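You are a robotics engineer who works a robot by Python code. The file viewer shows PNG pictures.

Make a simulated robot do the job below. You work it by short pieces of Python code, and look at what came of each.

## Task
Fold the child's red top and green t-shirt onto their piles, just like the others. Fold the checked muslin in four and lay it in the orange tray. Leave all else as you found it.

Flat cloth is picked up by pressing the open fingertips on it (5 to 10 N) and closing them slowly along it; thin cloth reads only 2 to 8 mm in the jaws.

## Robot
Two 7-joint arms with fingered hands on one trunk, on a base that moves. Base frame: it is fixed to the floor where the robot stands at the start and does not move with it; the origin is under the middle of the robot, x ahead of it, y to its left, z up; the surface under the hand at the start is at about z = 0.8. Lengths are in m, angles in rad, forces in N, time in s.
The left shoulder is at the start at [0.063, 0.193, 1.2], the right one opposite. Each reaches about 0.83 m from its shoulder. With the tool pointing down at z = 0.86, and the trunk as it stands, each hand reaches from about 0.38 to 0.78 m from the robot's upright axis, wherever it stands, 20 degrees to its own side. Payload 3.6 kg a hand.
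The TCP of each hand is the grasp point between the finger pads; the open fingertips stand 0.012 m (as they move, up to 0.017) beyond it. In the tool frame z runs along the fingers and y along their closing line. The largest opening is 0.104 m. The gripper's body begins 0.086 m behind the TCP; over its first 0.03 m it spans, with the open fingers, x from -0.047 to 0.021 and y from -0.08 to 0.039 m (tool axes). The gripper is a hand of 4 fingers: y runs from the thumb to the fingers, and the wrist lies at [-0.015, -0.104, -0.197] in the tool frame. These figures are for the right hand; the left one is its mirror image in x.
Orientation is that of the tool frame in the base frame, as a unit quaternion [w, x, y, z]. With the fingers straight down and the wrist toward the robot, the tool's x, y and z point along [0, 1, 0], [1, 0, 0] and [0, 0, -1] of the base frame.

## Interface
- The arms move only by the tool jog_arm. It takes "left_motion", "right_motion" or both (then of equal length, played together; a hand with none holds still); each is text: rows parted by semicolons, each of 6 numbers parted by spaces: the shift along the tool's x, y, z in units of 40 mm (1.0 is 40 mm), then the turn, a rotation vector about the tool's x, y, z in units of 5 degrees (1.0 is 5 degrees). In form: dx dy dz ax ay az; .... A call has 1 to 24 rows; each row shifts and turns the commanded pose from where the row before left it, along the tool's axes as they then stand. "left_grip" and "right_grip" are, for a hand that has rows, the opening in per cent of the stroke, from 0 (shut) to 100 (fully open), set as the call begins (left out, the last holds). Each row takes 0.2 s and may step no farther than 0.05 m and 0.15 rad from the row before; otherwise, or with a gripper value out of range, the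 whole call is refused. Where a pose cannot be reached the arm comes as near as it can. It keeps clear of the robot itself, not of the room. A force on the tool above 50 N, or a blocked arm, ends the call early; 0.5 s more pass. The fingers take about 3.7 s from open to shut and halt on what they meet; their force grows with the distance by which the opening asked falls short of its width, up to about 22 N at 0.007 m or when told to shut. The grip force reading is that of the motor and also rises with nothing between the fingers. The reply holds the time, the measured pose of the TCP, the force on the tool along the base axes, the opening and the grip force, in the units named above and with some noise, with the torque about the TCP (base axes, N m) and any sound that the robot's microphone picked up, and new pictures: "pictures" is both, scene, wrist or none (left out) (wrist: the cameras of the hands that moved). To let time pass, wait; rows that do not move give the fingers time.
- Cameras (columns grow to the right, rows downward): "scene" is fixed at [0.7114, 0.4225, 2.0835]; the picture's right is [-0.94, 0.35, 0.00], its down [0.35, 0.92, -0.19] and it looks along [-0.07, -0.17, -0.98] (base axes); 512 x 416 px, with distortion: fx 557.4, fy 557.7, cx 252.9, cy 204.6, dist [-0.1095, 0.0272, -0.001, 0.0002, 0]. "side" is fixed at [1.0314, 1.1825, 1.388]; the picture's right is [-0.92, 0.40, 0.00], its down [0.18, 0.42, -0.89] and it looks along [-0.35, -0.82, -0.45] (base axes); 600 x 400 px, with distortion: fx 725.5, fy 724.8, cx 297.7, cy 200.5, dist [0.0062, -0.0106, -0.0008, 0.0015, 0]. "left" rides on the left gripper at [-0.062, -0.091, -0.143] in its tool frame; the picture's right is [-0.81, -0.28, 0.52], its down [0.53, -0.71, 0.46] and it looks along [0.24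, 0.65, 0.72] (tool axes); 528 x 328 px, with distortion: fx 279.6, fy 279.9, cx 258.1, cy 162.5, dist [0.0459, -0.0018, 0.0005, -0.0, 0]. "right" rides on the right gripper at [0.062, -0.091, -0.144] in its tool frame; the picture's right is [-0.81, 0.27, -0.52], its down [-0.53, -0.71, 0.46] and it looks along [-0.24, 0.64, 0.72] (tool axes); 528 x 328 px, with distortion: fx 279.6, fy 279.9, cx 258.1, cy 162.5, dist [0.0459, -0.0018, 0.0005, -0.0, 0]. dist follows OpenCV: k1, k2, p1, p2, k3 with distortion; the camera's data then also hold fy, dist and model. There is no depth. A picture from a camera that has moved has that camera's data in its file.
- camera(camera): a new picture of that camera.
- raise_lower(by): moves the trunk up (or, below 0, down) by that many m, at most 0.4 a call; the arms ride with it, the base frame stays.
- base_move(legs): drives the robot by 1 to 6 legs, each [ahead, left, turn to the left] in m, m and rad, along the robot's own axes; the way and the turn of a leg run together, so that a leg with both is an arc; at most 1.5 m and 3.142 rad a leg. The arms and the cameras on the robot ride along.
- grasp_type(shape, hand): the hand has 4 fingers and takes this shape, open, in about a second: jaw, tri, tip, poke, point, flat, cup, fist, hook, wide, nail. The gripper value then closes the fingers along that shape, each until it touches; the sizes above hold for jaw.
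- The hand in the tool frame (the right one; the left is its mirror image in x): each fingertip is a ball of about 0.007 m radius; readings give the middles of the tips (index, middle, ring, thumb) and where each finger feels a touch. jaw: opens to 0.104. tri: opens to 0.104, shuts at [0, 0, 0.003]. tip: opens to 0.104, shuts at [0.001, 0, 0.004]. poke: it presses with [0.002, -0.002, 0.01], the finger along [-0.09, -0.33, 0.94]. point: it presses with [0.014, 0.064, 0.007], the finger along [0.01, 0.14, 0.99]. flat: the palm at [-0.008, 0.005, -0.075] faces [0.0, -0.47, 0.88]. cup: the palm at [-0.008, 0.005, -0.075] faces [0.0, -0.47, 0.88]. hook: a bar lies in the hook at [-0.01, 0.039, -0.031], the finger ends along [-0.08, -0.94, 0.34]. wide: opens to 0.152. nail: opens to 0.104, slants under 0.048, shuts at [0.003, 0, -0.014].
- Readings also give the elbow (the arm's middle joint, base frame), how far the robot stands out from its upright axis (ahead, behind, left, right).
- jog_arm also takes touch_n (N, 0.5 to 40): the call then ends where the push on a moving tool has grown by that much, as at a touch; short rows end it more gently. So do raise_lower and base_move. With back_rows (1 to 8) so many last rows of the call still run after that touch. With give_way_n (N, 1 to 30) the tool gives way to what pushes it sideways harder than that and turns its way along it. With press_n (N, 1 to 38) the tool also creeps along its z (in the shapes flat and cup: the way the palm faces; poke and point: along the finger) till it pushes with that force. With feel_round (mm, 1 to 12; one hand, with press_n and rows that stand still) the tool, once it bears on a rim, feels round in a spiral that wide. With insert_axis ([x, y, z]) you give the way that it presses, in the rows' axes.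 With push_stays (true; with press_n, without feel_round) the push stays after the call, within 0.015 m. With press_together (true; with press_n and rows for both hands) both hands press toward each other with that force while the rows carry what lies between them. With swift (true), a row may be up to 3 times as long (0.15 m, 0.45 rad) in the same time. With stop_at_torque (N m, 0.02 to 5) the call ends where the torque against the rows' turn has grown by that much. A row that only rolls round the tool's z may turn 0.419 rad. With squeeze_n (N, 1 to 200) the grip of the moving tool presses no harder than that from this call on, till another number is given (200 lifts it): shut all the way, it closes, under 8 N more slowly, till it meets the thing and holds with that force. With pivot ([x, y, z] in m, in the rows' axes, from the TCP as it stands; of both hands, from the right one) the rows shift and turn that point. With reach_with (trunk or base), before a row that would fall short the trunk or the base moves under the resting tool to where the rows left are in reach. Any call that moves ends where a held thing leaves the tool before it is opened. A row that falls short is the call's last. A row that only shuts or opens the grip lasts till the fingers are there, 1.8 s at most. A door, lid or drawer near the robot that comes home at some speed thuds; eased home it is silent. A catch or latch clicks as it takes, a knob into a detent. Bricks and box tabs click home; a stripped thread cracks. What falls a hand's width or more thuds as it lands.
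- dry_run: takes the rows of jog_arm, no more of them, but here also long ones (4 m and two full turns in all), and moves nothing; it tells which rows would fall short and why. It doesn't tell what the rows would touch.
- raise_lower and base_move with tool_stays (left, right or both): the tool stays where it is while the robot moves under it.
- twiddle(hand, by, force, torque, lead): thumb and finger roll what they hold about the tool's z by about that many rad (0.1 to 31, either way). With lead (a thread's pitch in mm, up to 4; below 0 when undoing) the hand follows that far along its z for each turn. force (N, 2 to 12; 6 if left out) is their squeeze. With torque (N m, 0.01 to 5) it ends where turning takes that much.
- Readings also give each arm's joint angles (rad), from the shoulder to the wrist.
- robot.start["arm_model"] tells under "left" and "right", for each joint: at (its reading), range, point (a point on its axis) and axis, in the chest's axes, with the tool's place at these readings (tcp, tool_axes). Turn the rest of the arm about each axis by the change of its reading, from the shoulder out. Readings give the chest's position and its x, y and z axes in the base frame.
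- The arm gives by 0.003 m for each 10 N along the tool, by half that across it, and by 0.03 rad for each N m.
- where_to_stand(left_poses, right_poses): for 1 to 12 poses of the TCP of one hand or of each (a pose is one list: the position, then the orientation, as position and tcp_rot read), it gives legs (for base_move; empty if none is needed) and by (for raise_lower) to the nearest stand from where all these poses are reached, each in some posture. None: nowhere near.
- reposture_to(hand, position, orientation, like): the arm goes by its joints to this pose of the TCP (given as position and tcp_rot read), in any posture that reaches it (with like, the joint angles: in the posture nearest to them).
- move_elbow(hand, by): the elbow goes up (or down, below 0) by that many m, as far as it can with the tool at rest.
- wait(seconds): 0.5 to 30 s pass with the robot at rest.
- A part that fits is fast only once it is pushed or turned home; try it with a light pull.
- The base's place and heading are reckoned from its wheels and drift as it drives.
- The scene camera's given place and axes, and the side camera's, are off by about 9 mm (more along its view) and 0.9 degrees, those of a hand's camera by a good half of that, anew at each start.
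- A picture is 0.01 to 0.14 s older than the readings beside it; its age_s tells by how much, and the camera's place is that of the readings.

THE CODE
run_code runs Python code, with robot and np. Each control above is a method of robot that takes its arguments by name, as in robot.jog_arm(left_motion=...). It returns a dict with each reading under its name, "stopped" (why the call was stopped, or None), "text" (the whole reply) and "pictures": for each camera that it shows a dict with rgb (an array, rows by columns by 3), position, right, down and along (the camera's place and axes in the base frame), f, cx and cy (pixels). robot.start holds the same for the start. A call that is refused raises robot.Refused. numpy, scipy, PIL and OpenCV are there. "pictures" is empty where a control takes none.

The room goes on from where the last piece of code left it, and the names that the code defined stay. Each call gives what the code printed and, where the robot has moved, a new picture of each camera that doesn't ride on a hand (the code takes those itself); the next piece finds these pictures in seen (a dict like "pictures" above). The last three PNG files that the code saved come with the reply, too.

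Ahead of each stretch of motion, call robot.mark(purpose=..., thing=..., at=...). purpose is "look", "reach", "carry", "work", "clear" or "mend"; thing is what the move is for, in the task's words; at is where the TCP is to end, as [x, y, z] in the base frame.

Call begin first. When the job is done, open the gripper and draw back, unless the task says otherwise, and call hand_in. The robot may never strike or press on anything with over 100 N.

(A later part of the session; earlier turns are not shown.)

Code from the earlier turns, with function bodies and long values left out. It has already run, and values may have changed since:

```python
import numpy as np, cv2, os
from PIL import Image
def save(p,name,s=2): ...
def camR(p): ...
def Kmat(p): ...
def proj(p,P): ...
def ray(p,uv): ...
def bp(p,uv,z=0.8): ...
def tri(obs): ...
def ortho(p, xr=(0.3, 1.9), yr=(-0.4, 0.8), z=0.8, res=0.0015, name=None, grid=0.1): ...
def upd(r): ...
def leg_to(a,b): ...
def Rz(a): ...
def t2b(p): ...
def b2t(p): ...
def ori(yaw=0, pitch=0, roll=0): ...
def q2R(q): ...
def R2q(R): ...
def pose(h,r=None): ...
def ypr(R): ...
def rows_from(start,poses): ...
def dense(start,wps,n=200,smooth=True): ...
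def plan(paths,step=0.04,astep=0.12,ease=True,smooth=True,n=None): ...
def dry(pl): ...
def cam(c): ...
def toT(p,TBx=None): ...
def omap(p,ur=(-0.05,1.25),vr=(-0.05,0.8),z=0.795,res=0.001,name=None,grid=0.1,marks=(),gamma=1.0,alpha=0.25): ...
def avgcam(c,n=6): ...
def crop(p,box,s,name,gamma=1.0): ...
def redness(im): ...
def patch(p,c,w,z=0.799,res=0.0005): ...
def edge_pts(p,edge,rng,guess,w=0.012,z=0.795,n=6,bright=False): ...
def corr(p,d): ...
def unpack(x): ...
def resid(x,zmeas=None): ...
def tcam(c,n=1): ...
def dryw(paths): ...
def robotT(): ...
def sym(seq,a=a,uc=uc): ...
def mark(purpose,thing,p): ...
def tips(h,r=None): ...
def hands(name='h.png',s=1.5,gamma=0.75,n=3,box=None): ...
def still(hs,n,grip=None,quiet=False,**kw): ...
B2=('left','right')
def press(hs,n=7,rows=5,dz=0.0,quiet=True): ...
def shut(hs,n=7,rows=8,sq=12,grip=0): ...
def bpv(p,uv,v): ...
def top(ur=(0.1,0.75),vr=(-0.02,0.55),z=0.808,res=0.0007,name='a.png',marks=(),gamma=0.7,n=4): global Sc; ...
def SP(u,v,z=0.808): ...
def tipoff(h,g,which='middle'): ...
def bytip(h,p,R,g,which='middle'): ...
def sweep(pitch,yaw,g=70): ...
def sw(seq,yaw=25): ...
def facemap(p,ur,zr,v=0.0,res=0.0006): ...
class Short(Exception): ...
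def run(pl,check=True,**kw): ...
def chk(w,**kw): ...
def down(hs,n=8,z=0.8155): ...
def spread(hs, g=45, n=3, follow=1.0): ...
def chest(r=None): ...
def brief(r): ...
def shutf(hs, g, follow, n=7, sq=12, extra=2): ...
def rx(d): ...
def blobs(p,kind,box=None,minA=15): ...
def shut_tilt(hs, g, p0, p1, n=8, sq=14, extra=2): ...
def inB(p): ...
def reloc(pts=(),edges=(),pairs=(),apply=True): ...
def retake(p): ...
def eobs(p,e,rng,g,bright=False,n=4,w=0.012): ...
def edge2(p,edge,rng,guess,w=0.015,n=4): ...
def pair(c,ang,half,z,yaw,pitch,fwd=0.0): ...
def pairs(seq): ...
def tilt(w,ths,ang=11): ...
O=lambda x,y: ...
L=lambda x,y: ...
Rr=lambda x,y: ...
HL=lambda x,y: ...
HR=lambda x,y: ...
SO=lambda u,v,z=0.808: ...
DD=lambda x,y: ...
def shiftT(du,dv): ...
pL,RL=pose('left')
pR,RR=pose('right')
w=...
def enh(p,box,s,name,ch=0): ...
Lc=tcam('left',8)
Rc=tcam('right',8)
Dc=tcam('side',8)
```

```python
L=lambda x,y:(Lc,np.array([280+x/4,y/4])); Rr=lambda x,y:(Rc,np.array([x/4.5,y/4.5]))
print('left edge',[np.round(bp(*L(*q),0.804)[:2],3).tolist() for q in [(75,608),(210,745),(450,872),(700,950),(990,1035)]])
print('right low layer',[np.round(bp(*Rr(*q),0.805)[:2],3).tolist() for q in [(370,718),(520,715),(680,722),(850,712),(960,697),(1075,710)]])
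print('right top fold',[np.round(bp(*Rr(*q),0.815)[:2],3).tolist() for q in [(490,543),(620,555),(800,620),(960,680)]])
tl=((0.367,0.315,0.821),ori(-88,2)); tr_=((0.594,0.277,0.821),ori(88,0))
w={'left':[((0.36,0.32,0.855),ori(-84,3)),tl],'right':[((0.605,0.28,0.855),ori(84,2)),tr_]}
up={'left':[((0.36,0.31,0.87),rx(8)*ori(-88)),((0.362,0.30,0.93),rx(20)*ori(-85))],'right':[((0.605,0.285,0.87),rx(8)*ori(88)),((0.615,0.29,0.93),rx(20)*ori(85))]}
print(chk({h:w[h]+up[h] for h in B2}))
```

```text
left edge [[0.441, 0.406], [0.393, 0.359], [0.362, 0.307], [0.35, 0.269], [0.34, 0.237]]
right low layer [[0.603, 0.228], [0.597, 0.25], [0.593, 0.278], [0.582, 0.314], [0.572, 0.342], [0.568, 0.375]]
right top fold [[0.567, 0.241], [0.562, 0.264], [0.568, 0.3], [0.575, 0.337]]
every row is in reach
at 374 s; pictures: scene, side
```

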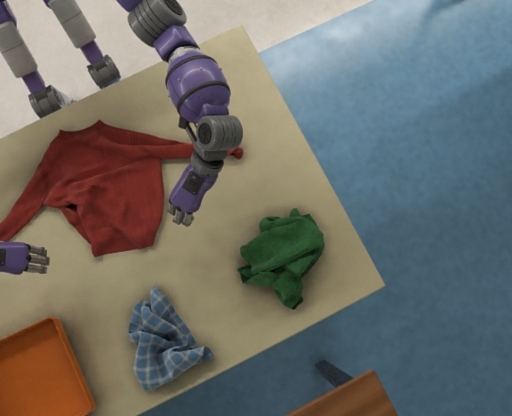

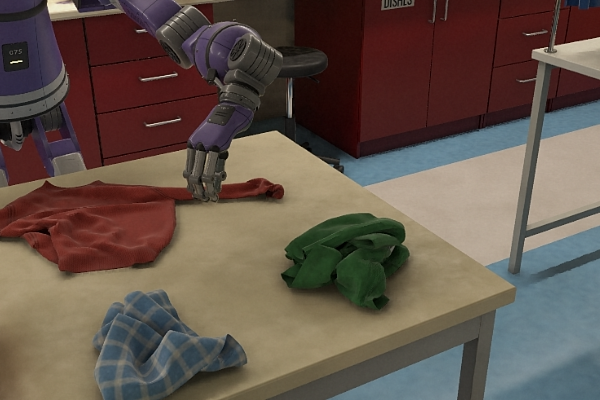

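```python
tl=((0.361,0.292,0.821),ori(-90,1)); tr_=((0.599,0.268,0.821),ori(92,0))
w={'left':[((0.356,0.296,0.853),ori(-86,2)),tl],'right':[((0.606,0.27,0.853),ori(88,1)),tr_]}
mark('reach','red top',(0.599,0.268,0.814))
run(plan(w,step=0.022),quiet=True)
down(B2,6,0.8145)
Lc,Rc=hands('a.png',gamma=0.6)
r=shutf(B2,28,{'left':0.8,'right':-0.3},n=6,sq=12)
Lc,Rc=hands('h.png',gamma=0.6)
```

```text
press left p [0.3612 0.2923 0.8126] F [-0.8  0.1  5.8] centre of load (tool) [-0.002  0.017 -0.002] None
press right p [0.5992 0.2677 0.8135] F [ 0.3 -0.1  6.4] centre of load (tool) [ 0.002  0.026 -0.001] None
shut left p [0.3727 0.2924 0.8134] open 0.0 grip 11.7 F [0.6, 0.3, 7.4] tips [[-0.0071, 0.004, 0.0045], [0.0109, 0.0007, 0.0039], [0.0284, 0.0002, -0.0001], [0.0004, -0.0089, 0.004]] None 
shut right p [0.604  0.2684 0.8138] open 0.0 grip 11.1 F [0.4, 0.9, 3.6] tips [[0.0056, 0.0015, 0.0037], [-0.0113, 0.0011, 0.0035], [-0.0267, -0.0001, 0.0017], [-0.0006, -0.0061, 0.0035]] None
at 379 s; pictures: scene, side, a.png, h.png
```

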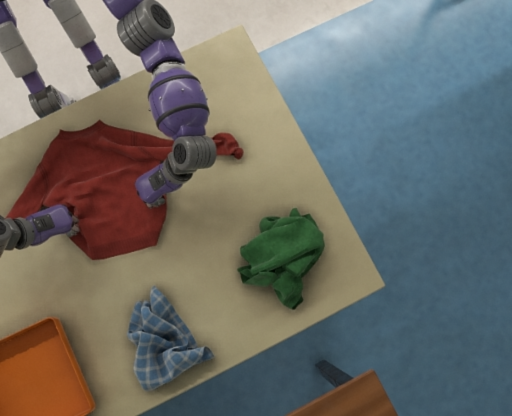

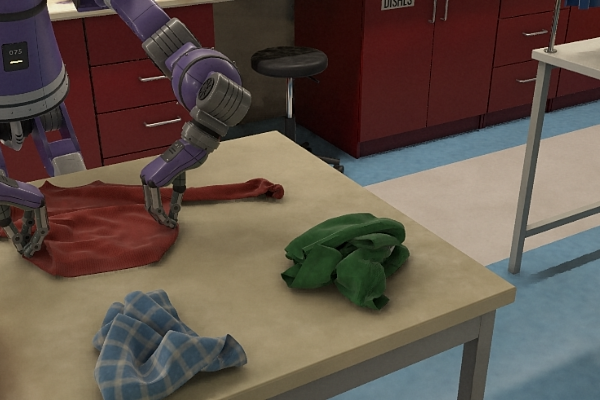

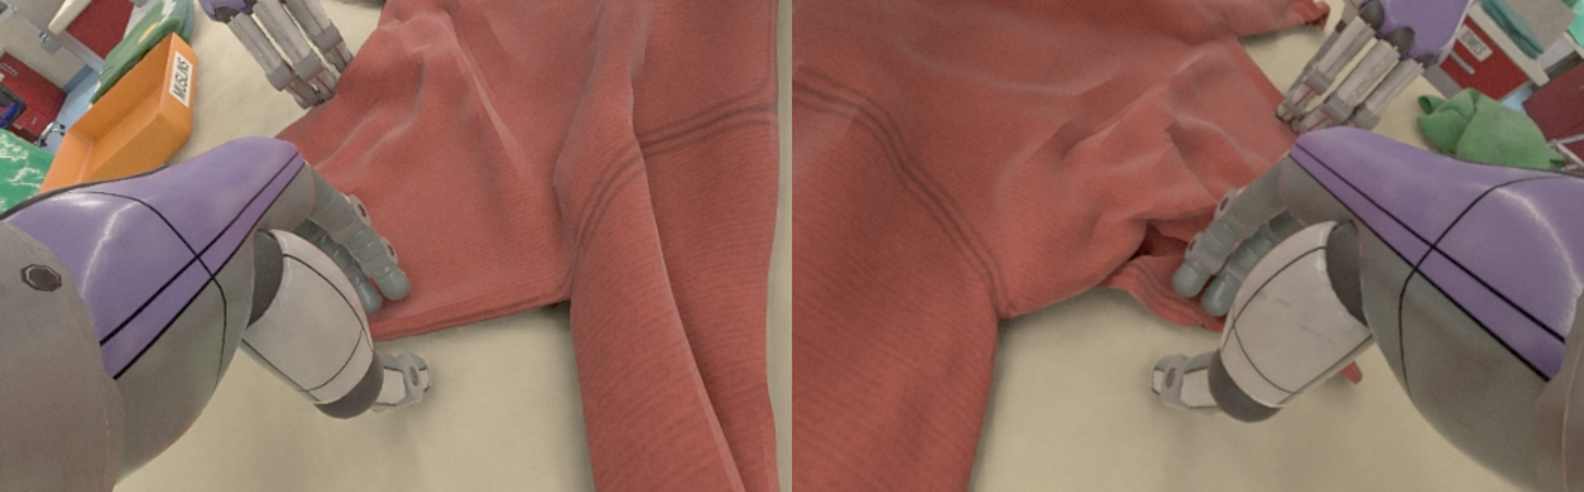

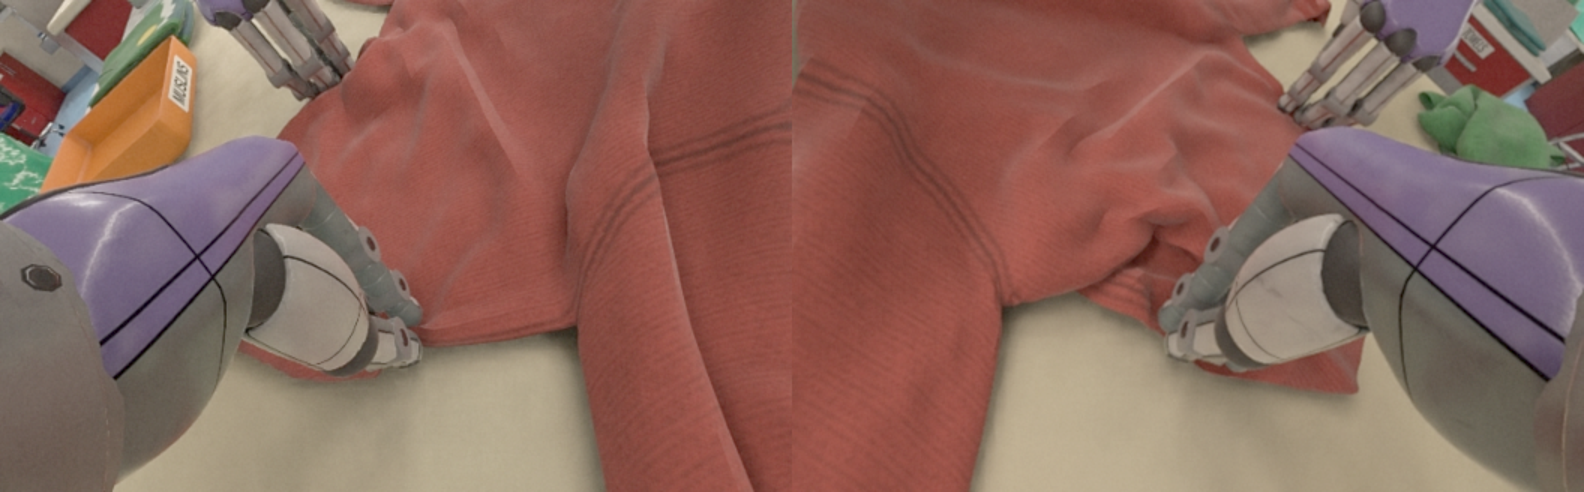

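```python
up={'left':[((0.368,0.295,0.86),rx(6)*ori(-88)),((0.366,0.292,0.93),rx(18)*ori(-86))],'right':[((0.615,0.28,0.86),rx(6)*ori(90)),((0.62,0.29,0.93),rx(18)*ori(86))]}
mark('work','red top',up['right'][-1][0])
run(plan(up,step=0.018))
top(ur=(0.1,0.8),vr=(-0.03,0.45),res=0.0007,name='c.png'); Dc=tcam('side',3); crop(Dc,(0,120,240,290),4.5,'b.png',0.6); Lc,Rc=hands('h.png',gamma=0.6)
```

```text
t=381.5 stopped=None
  left: p=[0.3657 0.2923 0.9257] ypr=[-86.3   0.7  17.7] F=[ 0.2 -0.2 -0.9] open=0.0 grip=12.0
  right: p=[0.6206 0.2899 0.9273] ypr=[ 86.2   1.2 -17.8] F=[ 0.   0.1 -0.4] open=0.0 grip=3.1 
  left joints allow a turn about the tool's z of: [1.92, -3.316] | right joints allow a turn about the tool's z of: [3.316, -2.269]
  elbows [ 0.183 -0.012  0.999] [ 0.807 -0.007  0.984] trunk [-0.382, 0.154]
at 383 s; pictures: scene, side, c.png, b.png, h.png
```

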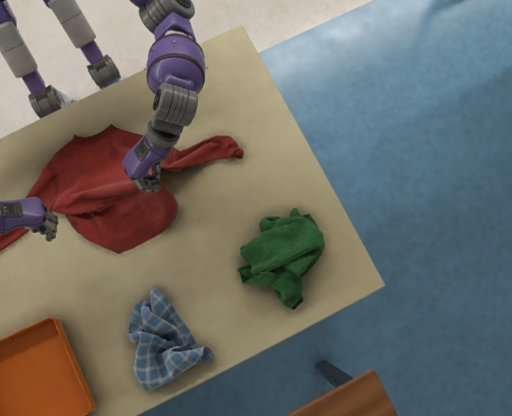

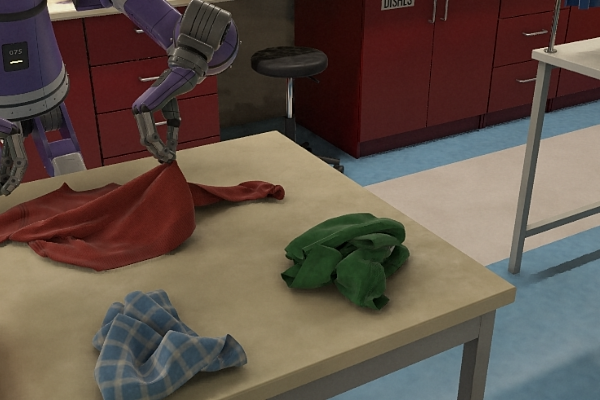

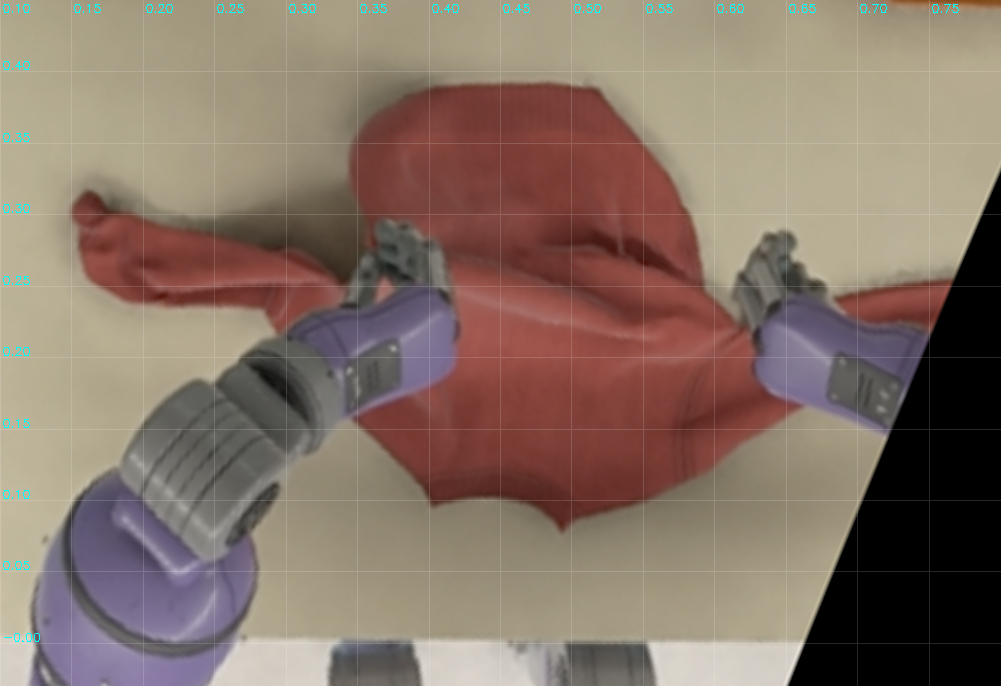

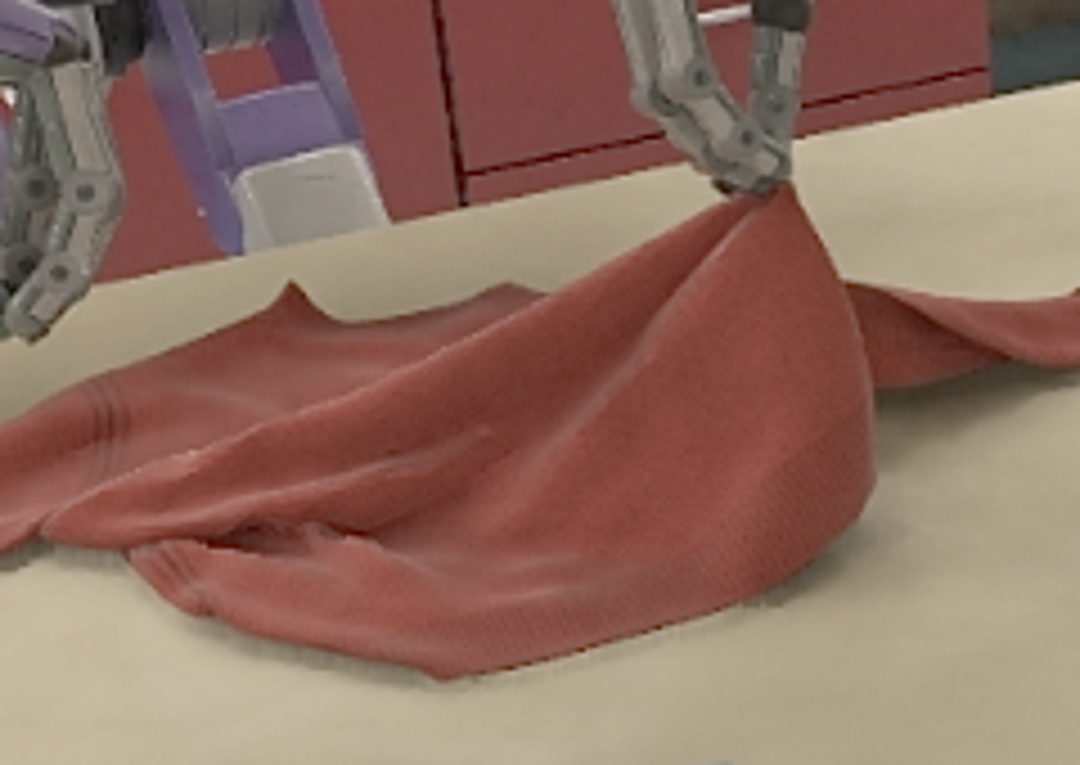

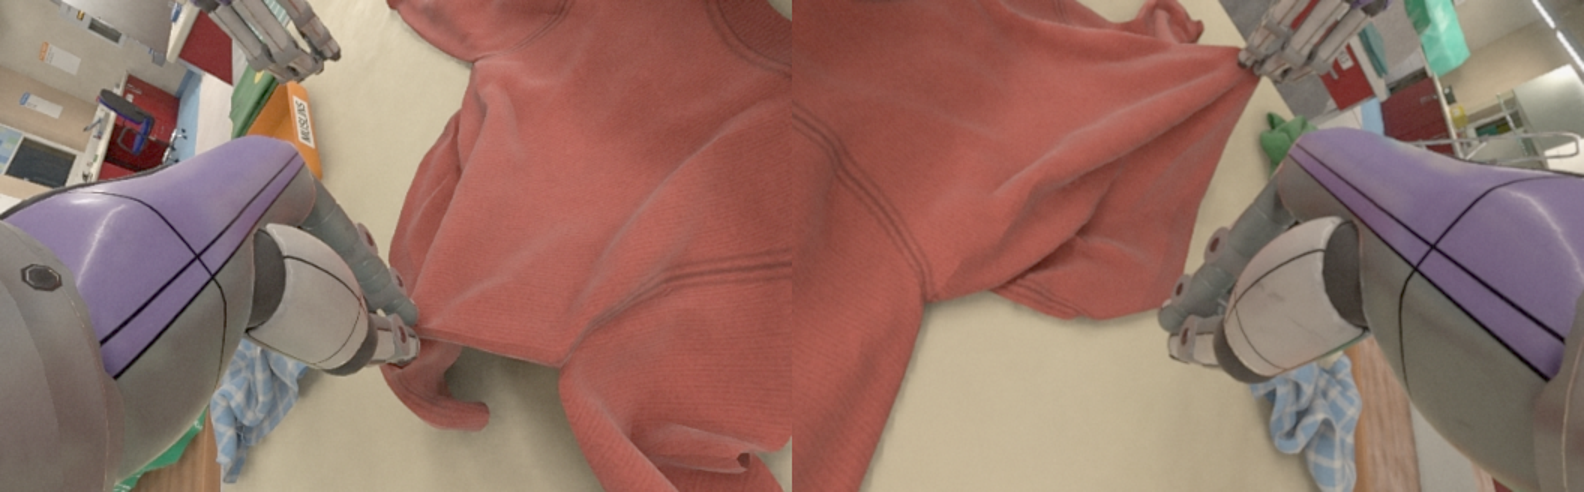

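```python
Dc=tcam('side',10); Rc=tcam('right',8); Lc=tcam('left',8); Sc=tcam('scene',10)
enh(Dc,(10,200,150,280),9,'a.png'); enh(Rc,(60,100,300,230),5,'b.png')
im=omap(Sc,ur=(0.3,0.66),vr=(0.18,0.42),z=0.808,res=0.0003,grid=0.02,gamma=0.7,alpha=0.08); enh({'rgb':im},(0,0,im.shape[1],im.shape[0]),1,'c.png')
```

```text
at 385 s; pictures: a.png, b.png, c.png
```

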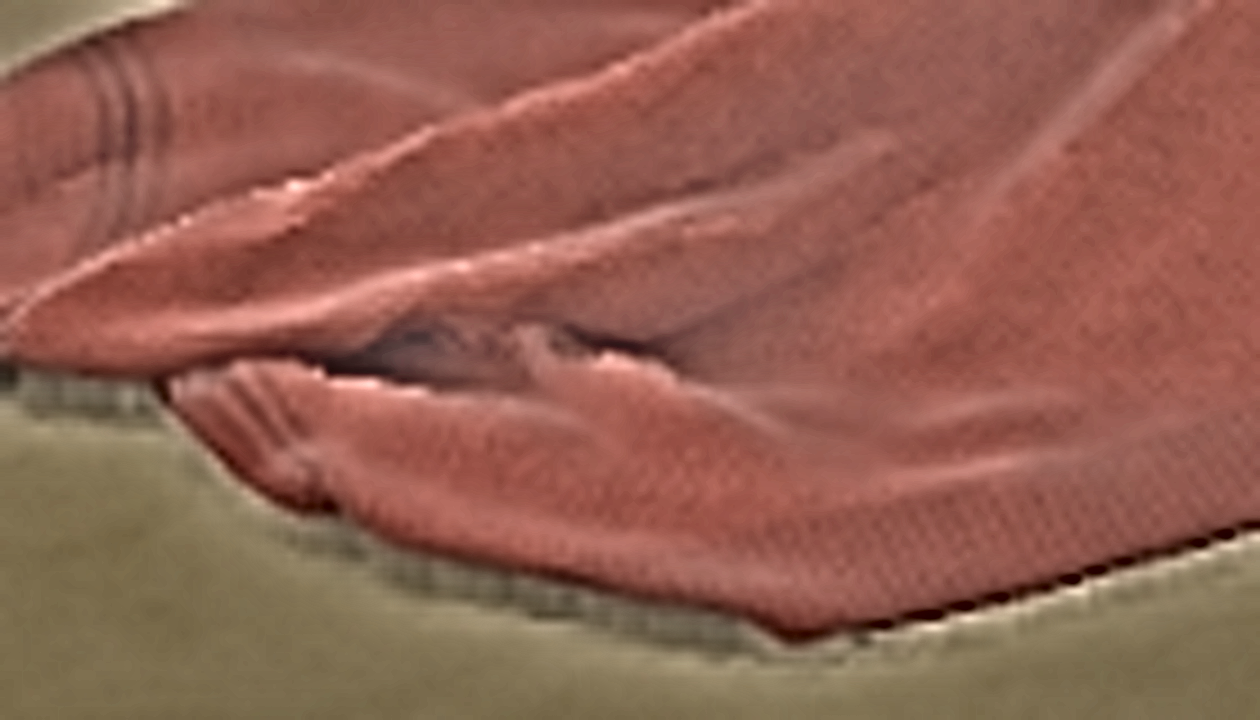

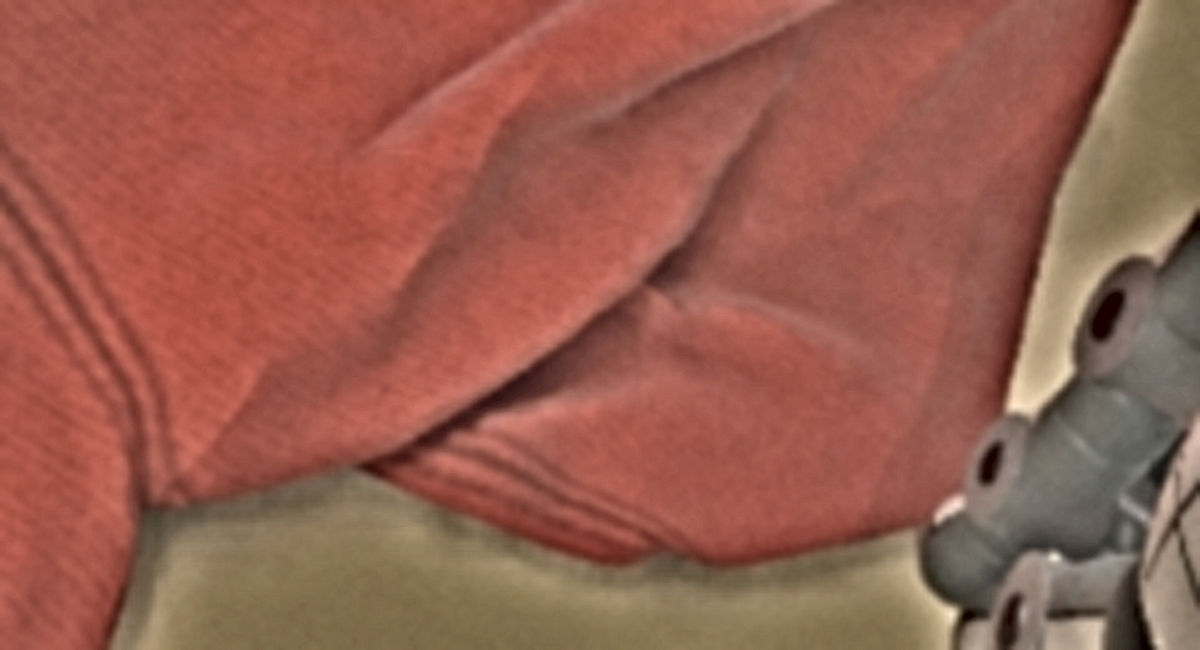

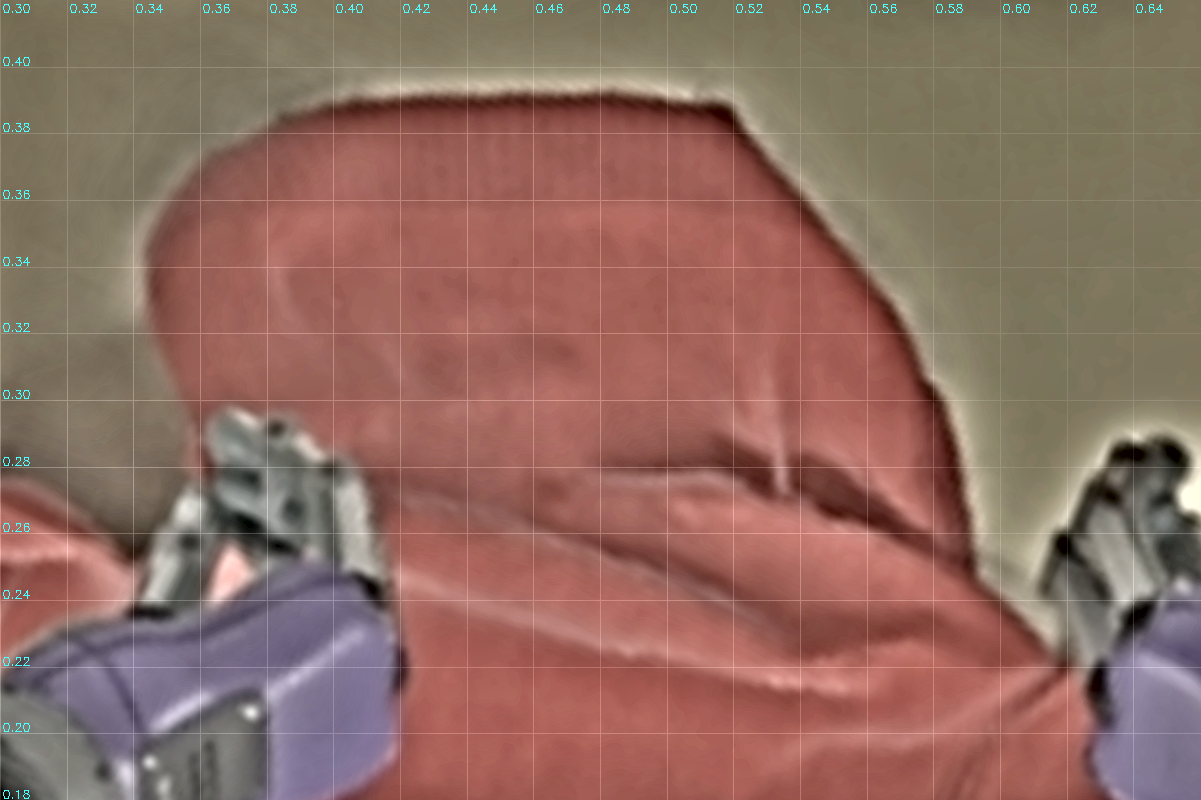

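```python
w={'right':[((0.60,0.289,0.875),ori(96,2)),((0.583,0.289,0.845),ori(100,1)),((0.583,0.289,0.821),ori(100,1))]}
print(chk(w))
mark('mend','red top',(0.583,0.289,0.814))
run(plan(w,step=0.018),grip={'right':36},quiet=True)
down(['right'],7,0.8145)
r=shutf(['right'],36,0.3,n=7,sq=12)
Lc,Rc=hands('h.png',gamma=0.6); Dc=tcam('side',3); crop(Dc,(0,120,240,290),4.5,'b.png',0.6)
```

```text
every row is in reach
press right p [0.5818 0.289  0.814 ] F [0.3 0.4 7.1] centre of load (tool) [-0.003  0.016 -0.   ] None
shut right p [0.5773 0.2886 0.8137] open 0.0 grip 12.0 F [1.5, 0.3, 6.8] tips [[0.0056, 0.0037, 0.0041], [-0.0112, 0.0058, 0.0023], [-0.0274, -0.0005, 0.0008], [0.0001, -0.0098, 0.0039]] None
at 394 s; pictures: scene, side, h.png, b.png
```

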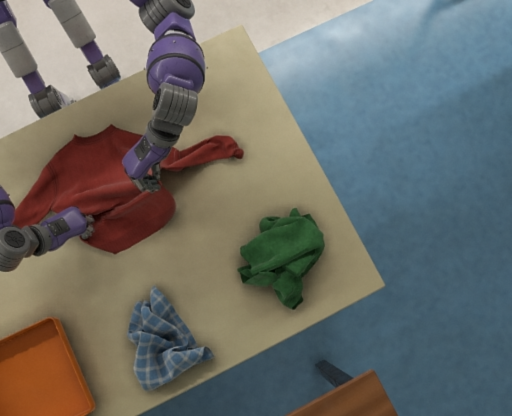

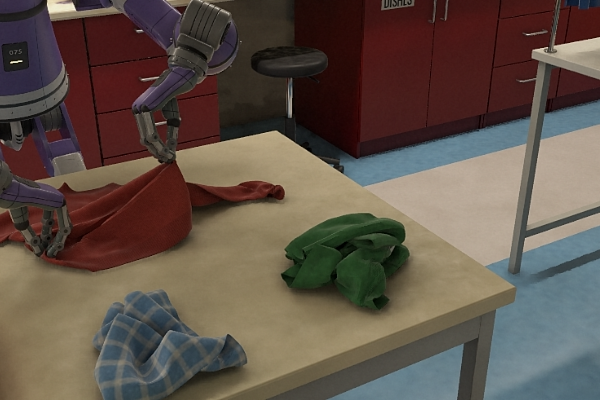

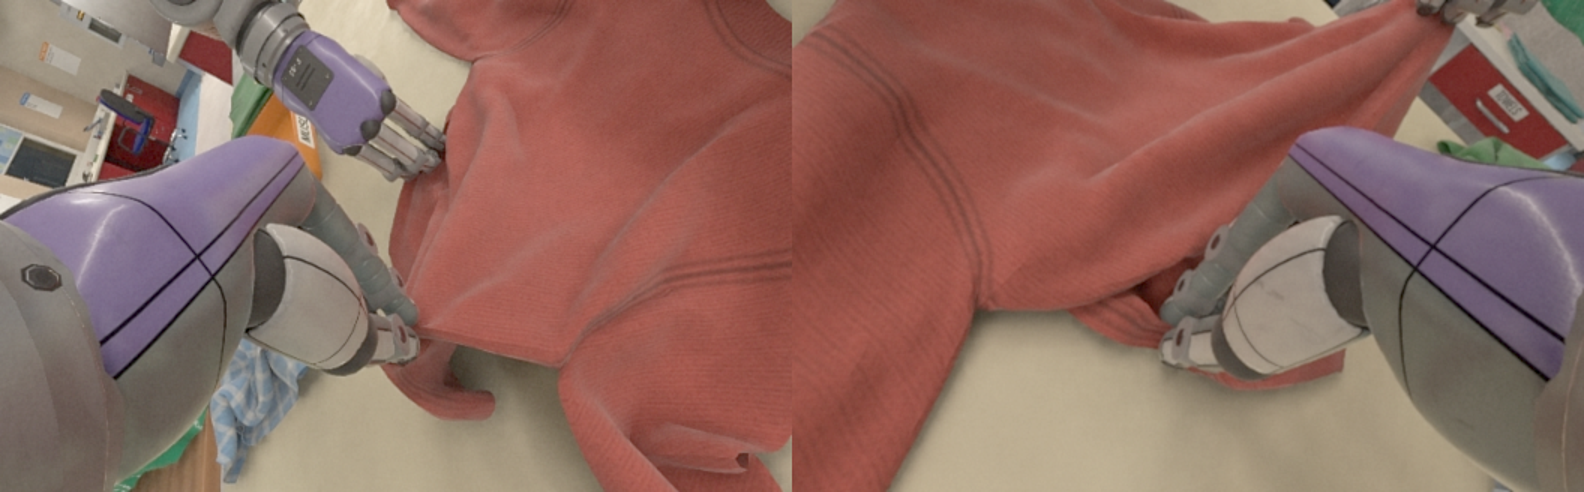

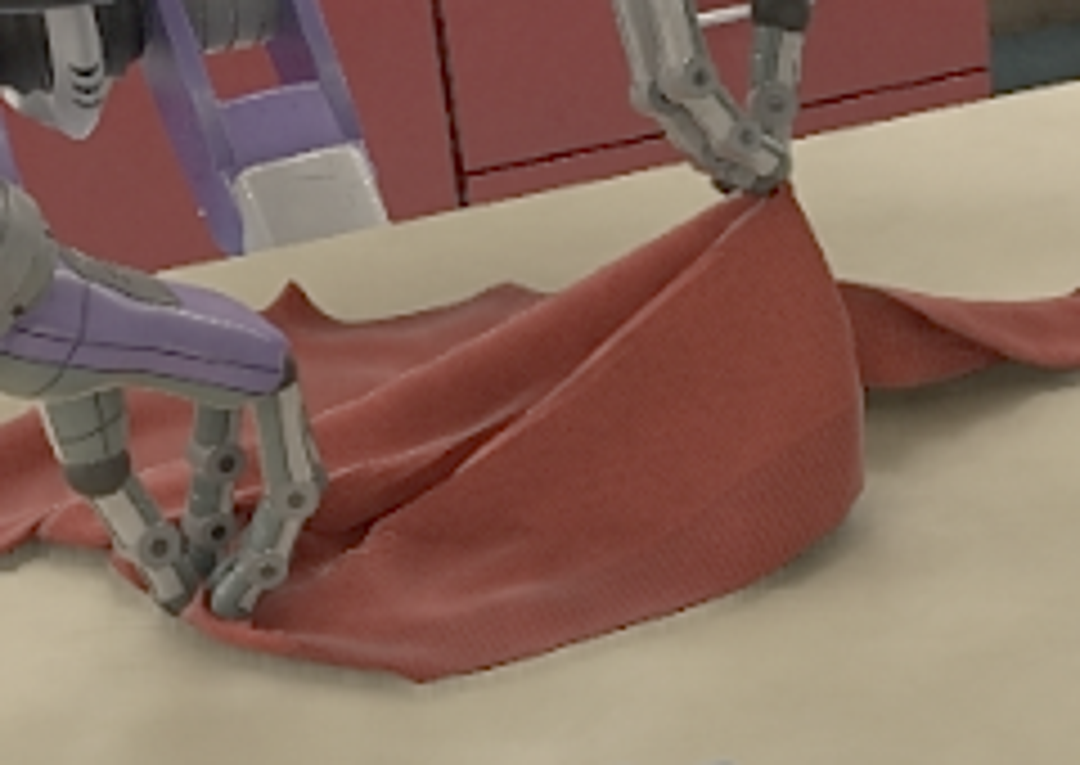

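```python
up={'left':[((0.368,0.296,0.935),rx(18)*ori(-86)),((0.372,0.305,0.95),rx(18)*ori(-86)),((0.376,0.318,0.968),rx(18)*ori(-86))],
    'right':[((0.594,0.297,0.865),rx(6)*ori(96)),((0.607,0.312,0.925),rx(14)*ori(90)),((0.613,0.325,0.968),rx(18)*ori(86))]}
mark('work','red top',up['right'][-1][0])
run(plan(up,step=0.018))
top(ur=(0.1,0.8),vr=(-0.03,0.45),res=0.0007,name='c.png'); Dc=tcam('side',3); crop(Dc,(0,110,240,290),4.5,'b.png',0.6); Lc,Rc=hands('h.png',gamma=0.6)
```

```text
t=397.0 stopped=None
  left: p=[0.3755 0.3186 0.9679] ypr=[-86.1   1.   17.9] F=[ 0.3 -0.2 -0.7] open=0.0 grip=12.4
  right: p=[0.612  0.3247 0.9647] ypr=[ 86.3   1.4 -17.5] F=[ 0.1 -0.   0. ] open=0.0 grip=12.2 
  left joints allow a turn about the tool's z of: [0.873, -3.316] | right joints allow a turn about the tool's z of: [3.491, -1.047]
  elbows [0.202 0.013 1.034] [0.783 0.024 1.02 ] trunk [-0.382, 0.154]
at 398 s; pictures: scene, side, c.png, b.png, h.png
```

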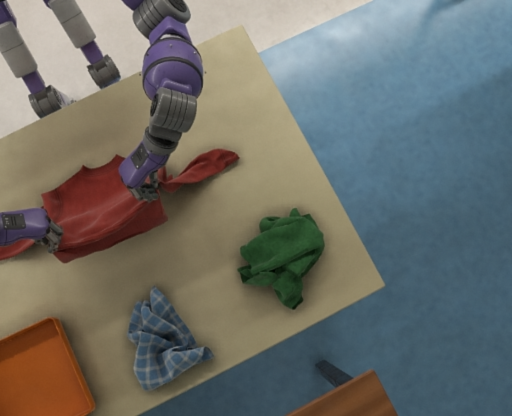

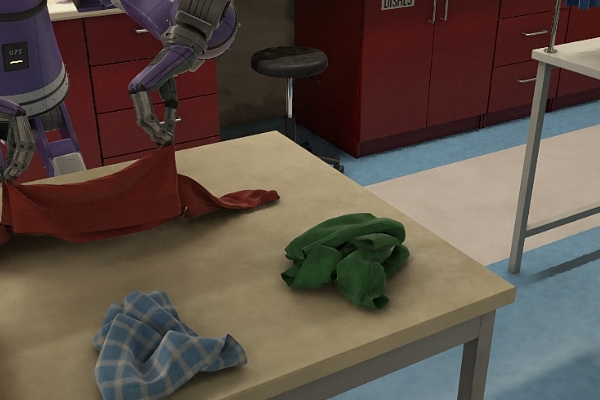

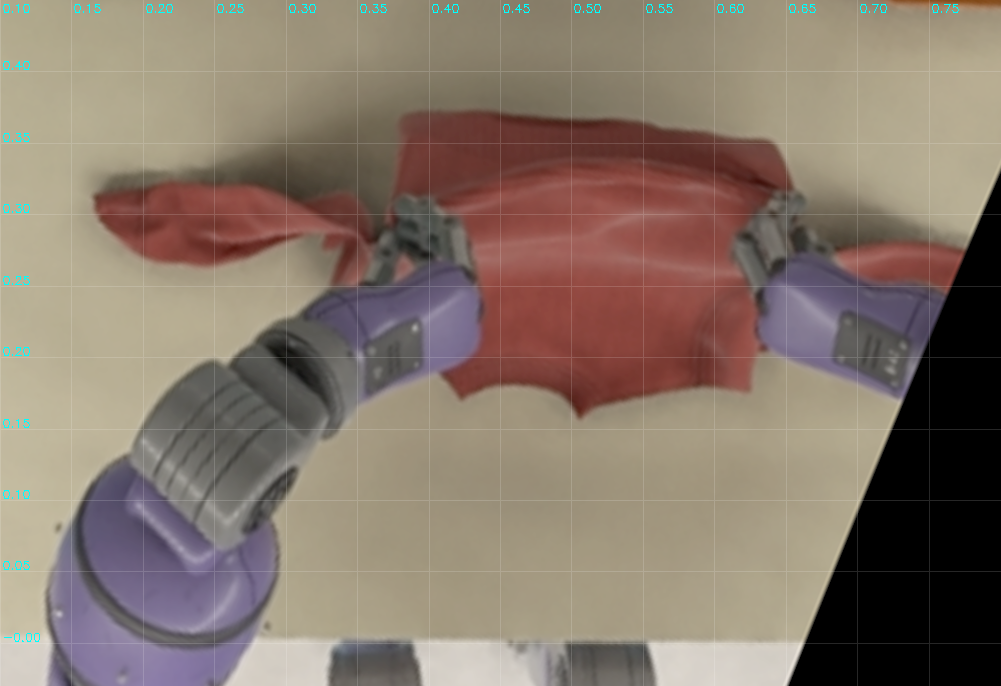

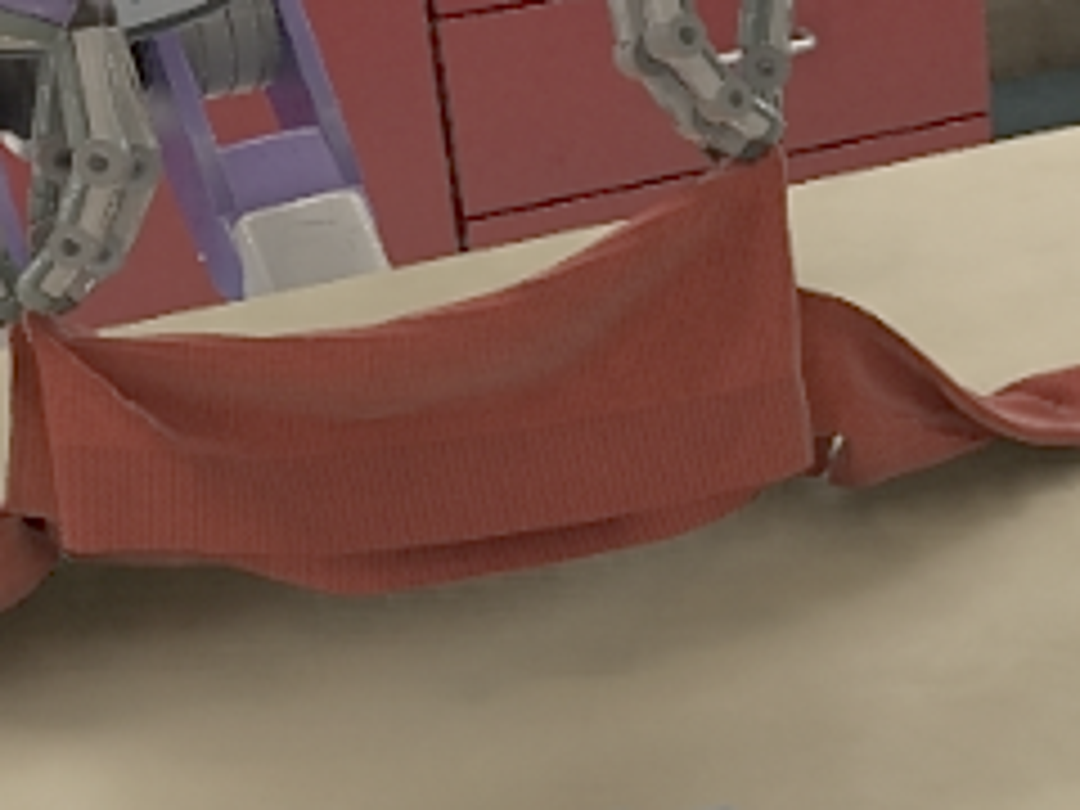

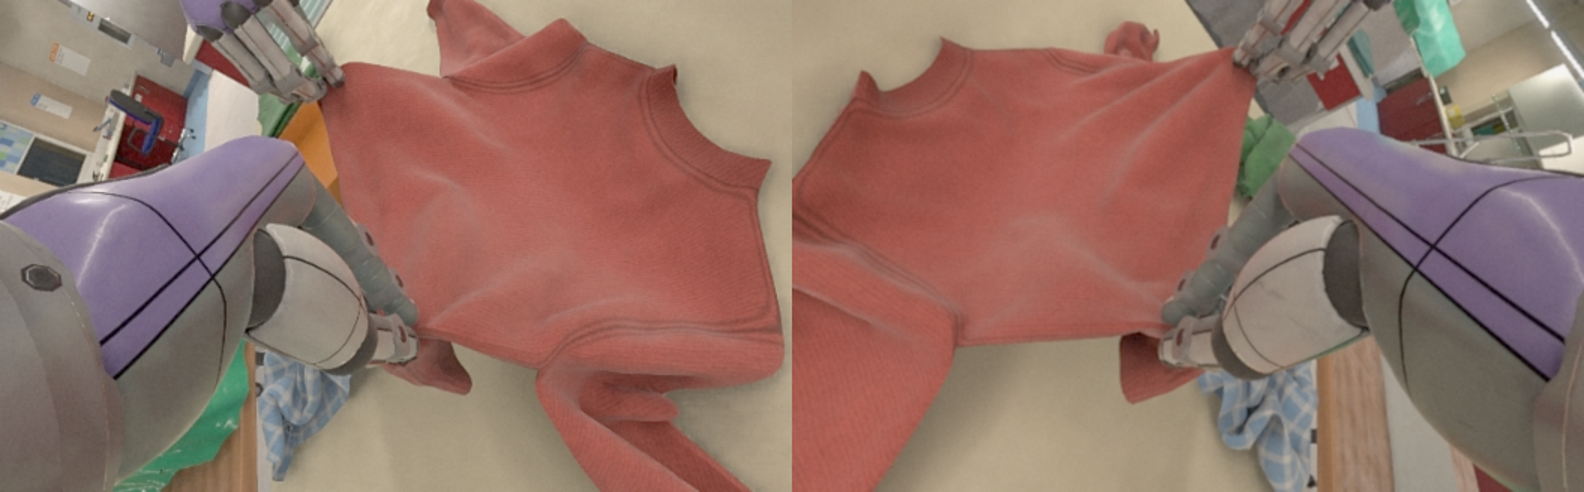

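```python
def sides(seq,uc=0.494,half=0.118,dv=0.01,yaw=86):
    return {'left':[((uc-half,v-dv,z),rx(t)*ori(-yaw+4)) for v,z,t in seq],'right':[((uc+half,v+dv,z),rx(t)*ori(yaw+4)) for v,z,t in seq]}
s1=sides([(0.25,1.02,14),(0.13,1.06,8),(0.045,1.05,4)]); s2=sides([(0.10,1.005,10),(0.19,0.955,18),(0.265,0.92,24)]); s3=sides([(0.238,0.888,26),(0.243,0.848,22),(0.283,0.83,10)])
print(chk({h:s1[h]+s2[h]+s3[h] for h in B2}))
mark('work','red top',s3['right'][-1][0])
run(plan({h:s1[h]+s2[h] for h in B2},step=0.026))
top(ur=(0.1,0.8),vr=(-0.03,0.45),res=0.0007,name='c.png'); Dc=tcam('side',3); crop(Dc,(0,110,240,290),4.5,'b.png',0.6); Lc,Rc=hands('h.png',gamma=0.6)
```

```text
every row is in reach
t=403.1 stopped=None
  left: p=[0.3767 0.255  0.9196] ypr=[-82.6   3.6  23.8] F=[ 0.4 -0.4 -0.8] open=0.0 grip=12.0
  right: p=[0.6126 0.2752 0.9195] ypr=[ 89.9   0.  -24.1] F=[ 0.2 -0.  -0.6] open=0.0 grip=12.0 
  left joints allow a turn about the tool's z of: [2.618, -3.142] | right joints allow a turn about the tool's z of: [3.491, -2.443]
  elbows [ 0.135 -0.053  0.983] [ 0.849 -0.025  0.996] trunk [-0.382, 0.154]
at 404 s; pictures: scene, side, c.png, b.png, h.png
```

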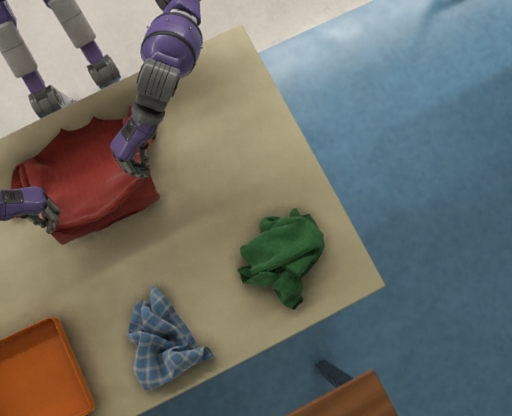

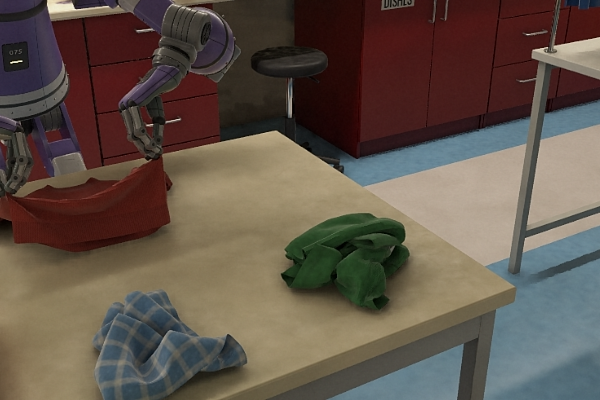

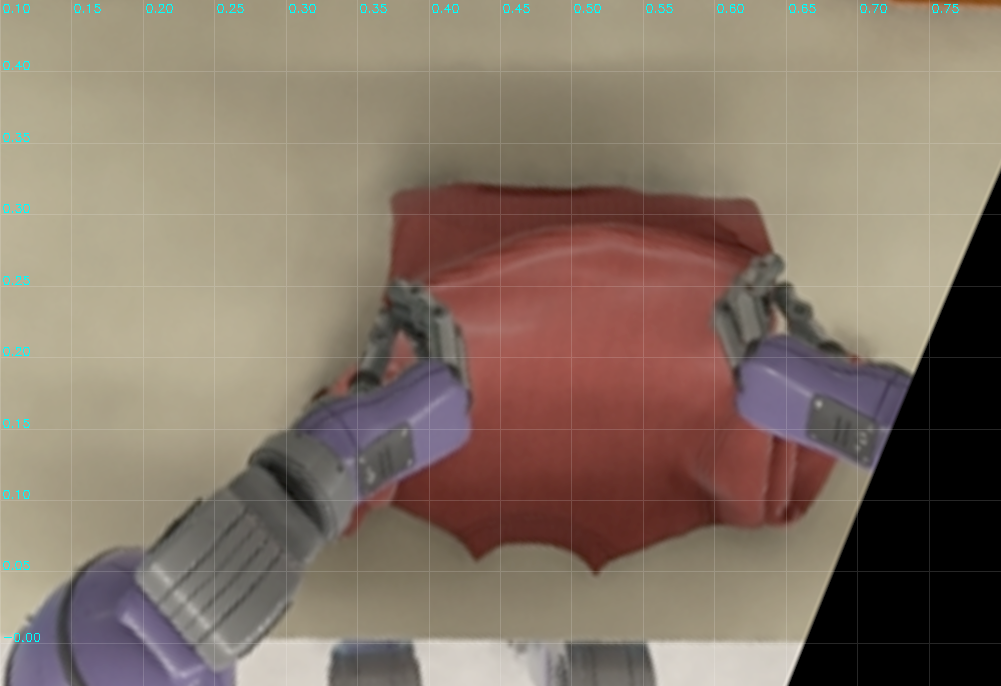

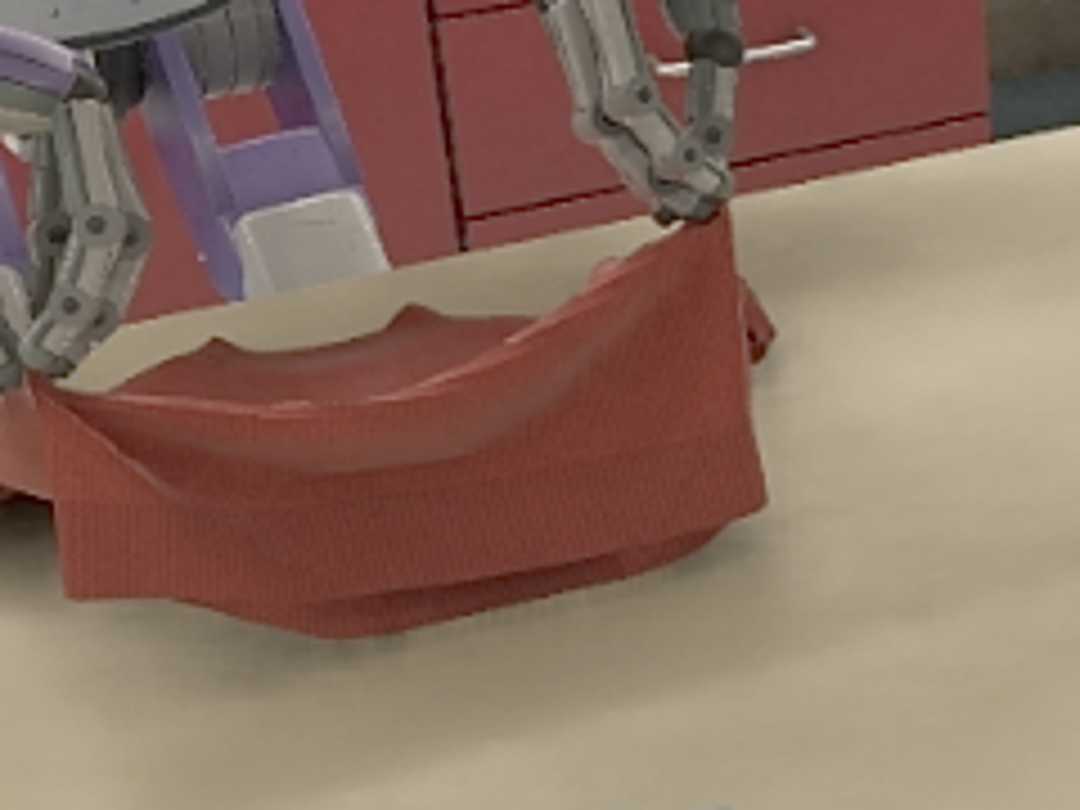

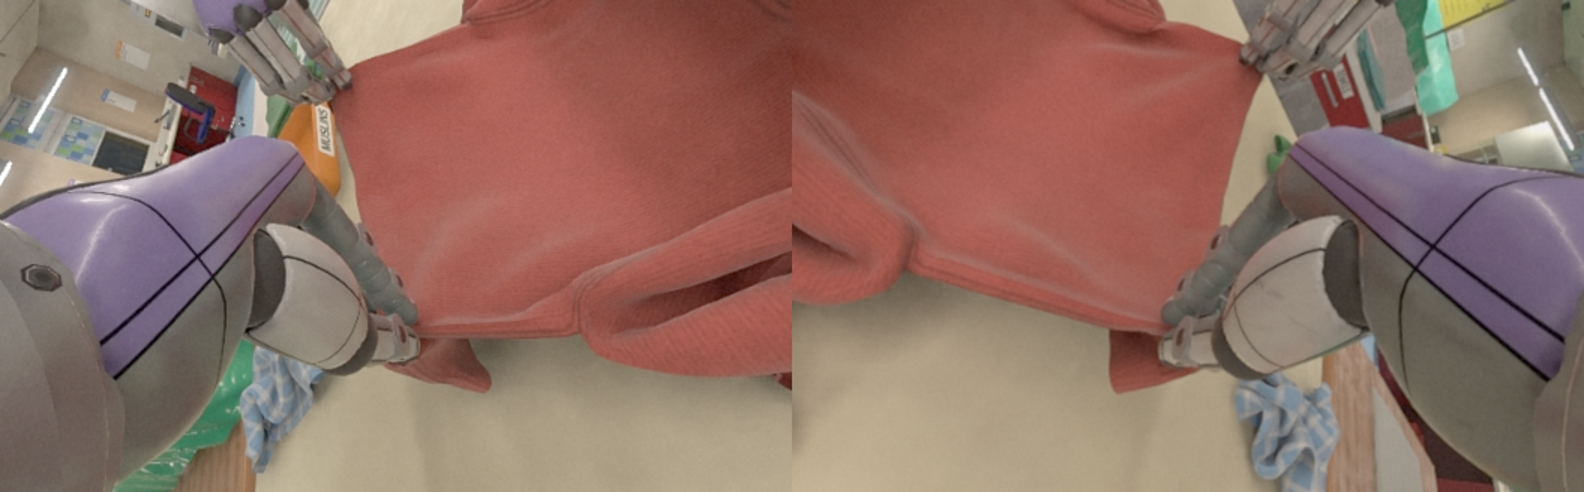

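```python
s3=sides([(0.232,0.892,26),(0.222,0.858,24),(0.245,0.836,16),(0.283,0.829,6)])
run(plan(s3,step=0.015))
top(ur=(0.1,0.8),vr=(-0.03,0.45),res=0.0007,name='c.png'); Dc=tcam('side',3); crop(Dc,(0,130,240,300),4.5,'b.png',0.6); Lc,Rc=hands('h.png',gamma=0.6)
```

```text
t=409.7 stopped=None
  left: p=[0.3759 0.2728 0.8294] ypr=[-81.7   0.6   6.1] F=[ 0.3 -0.2  0. ] open=0.0 grip=11.6
  right: p=[0.6126 0.2933 0.8292] ypr=[90.3  0.1 -6.4] F=[0.1 0.1 0.1] open=0.0 grip=12.5 
  left joints allow a turn about the tool's z of: [0.698, -3.665] | right joints allow a turn about the tool's z of: [3.665, -0.524]
  elbows [ 0.182 -0.021  0.986] [0.793 0.009 0.999] trunk [-0.382, 0.154]
at 410 s; pictures: scene, side, c.png, b.png, h.png
```

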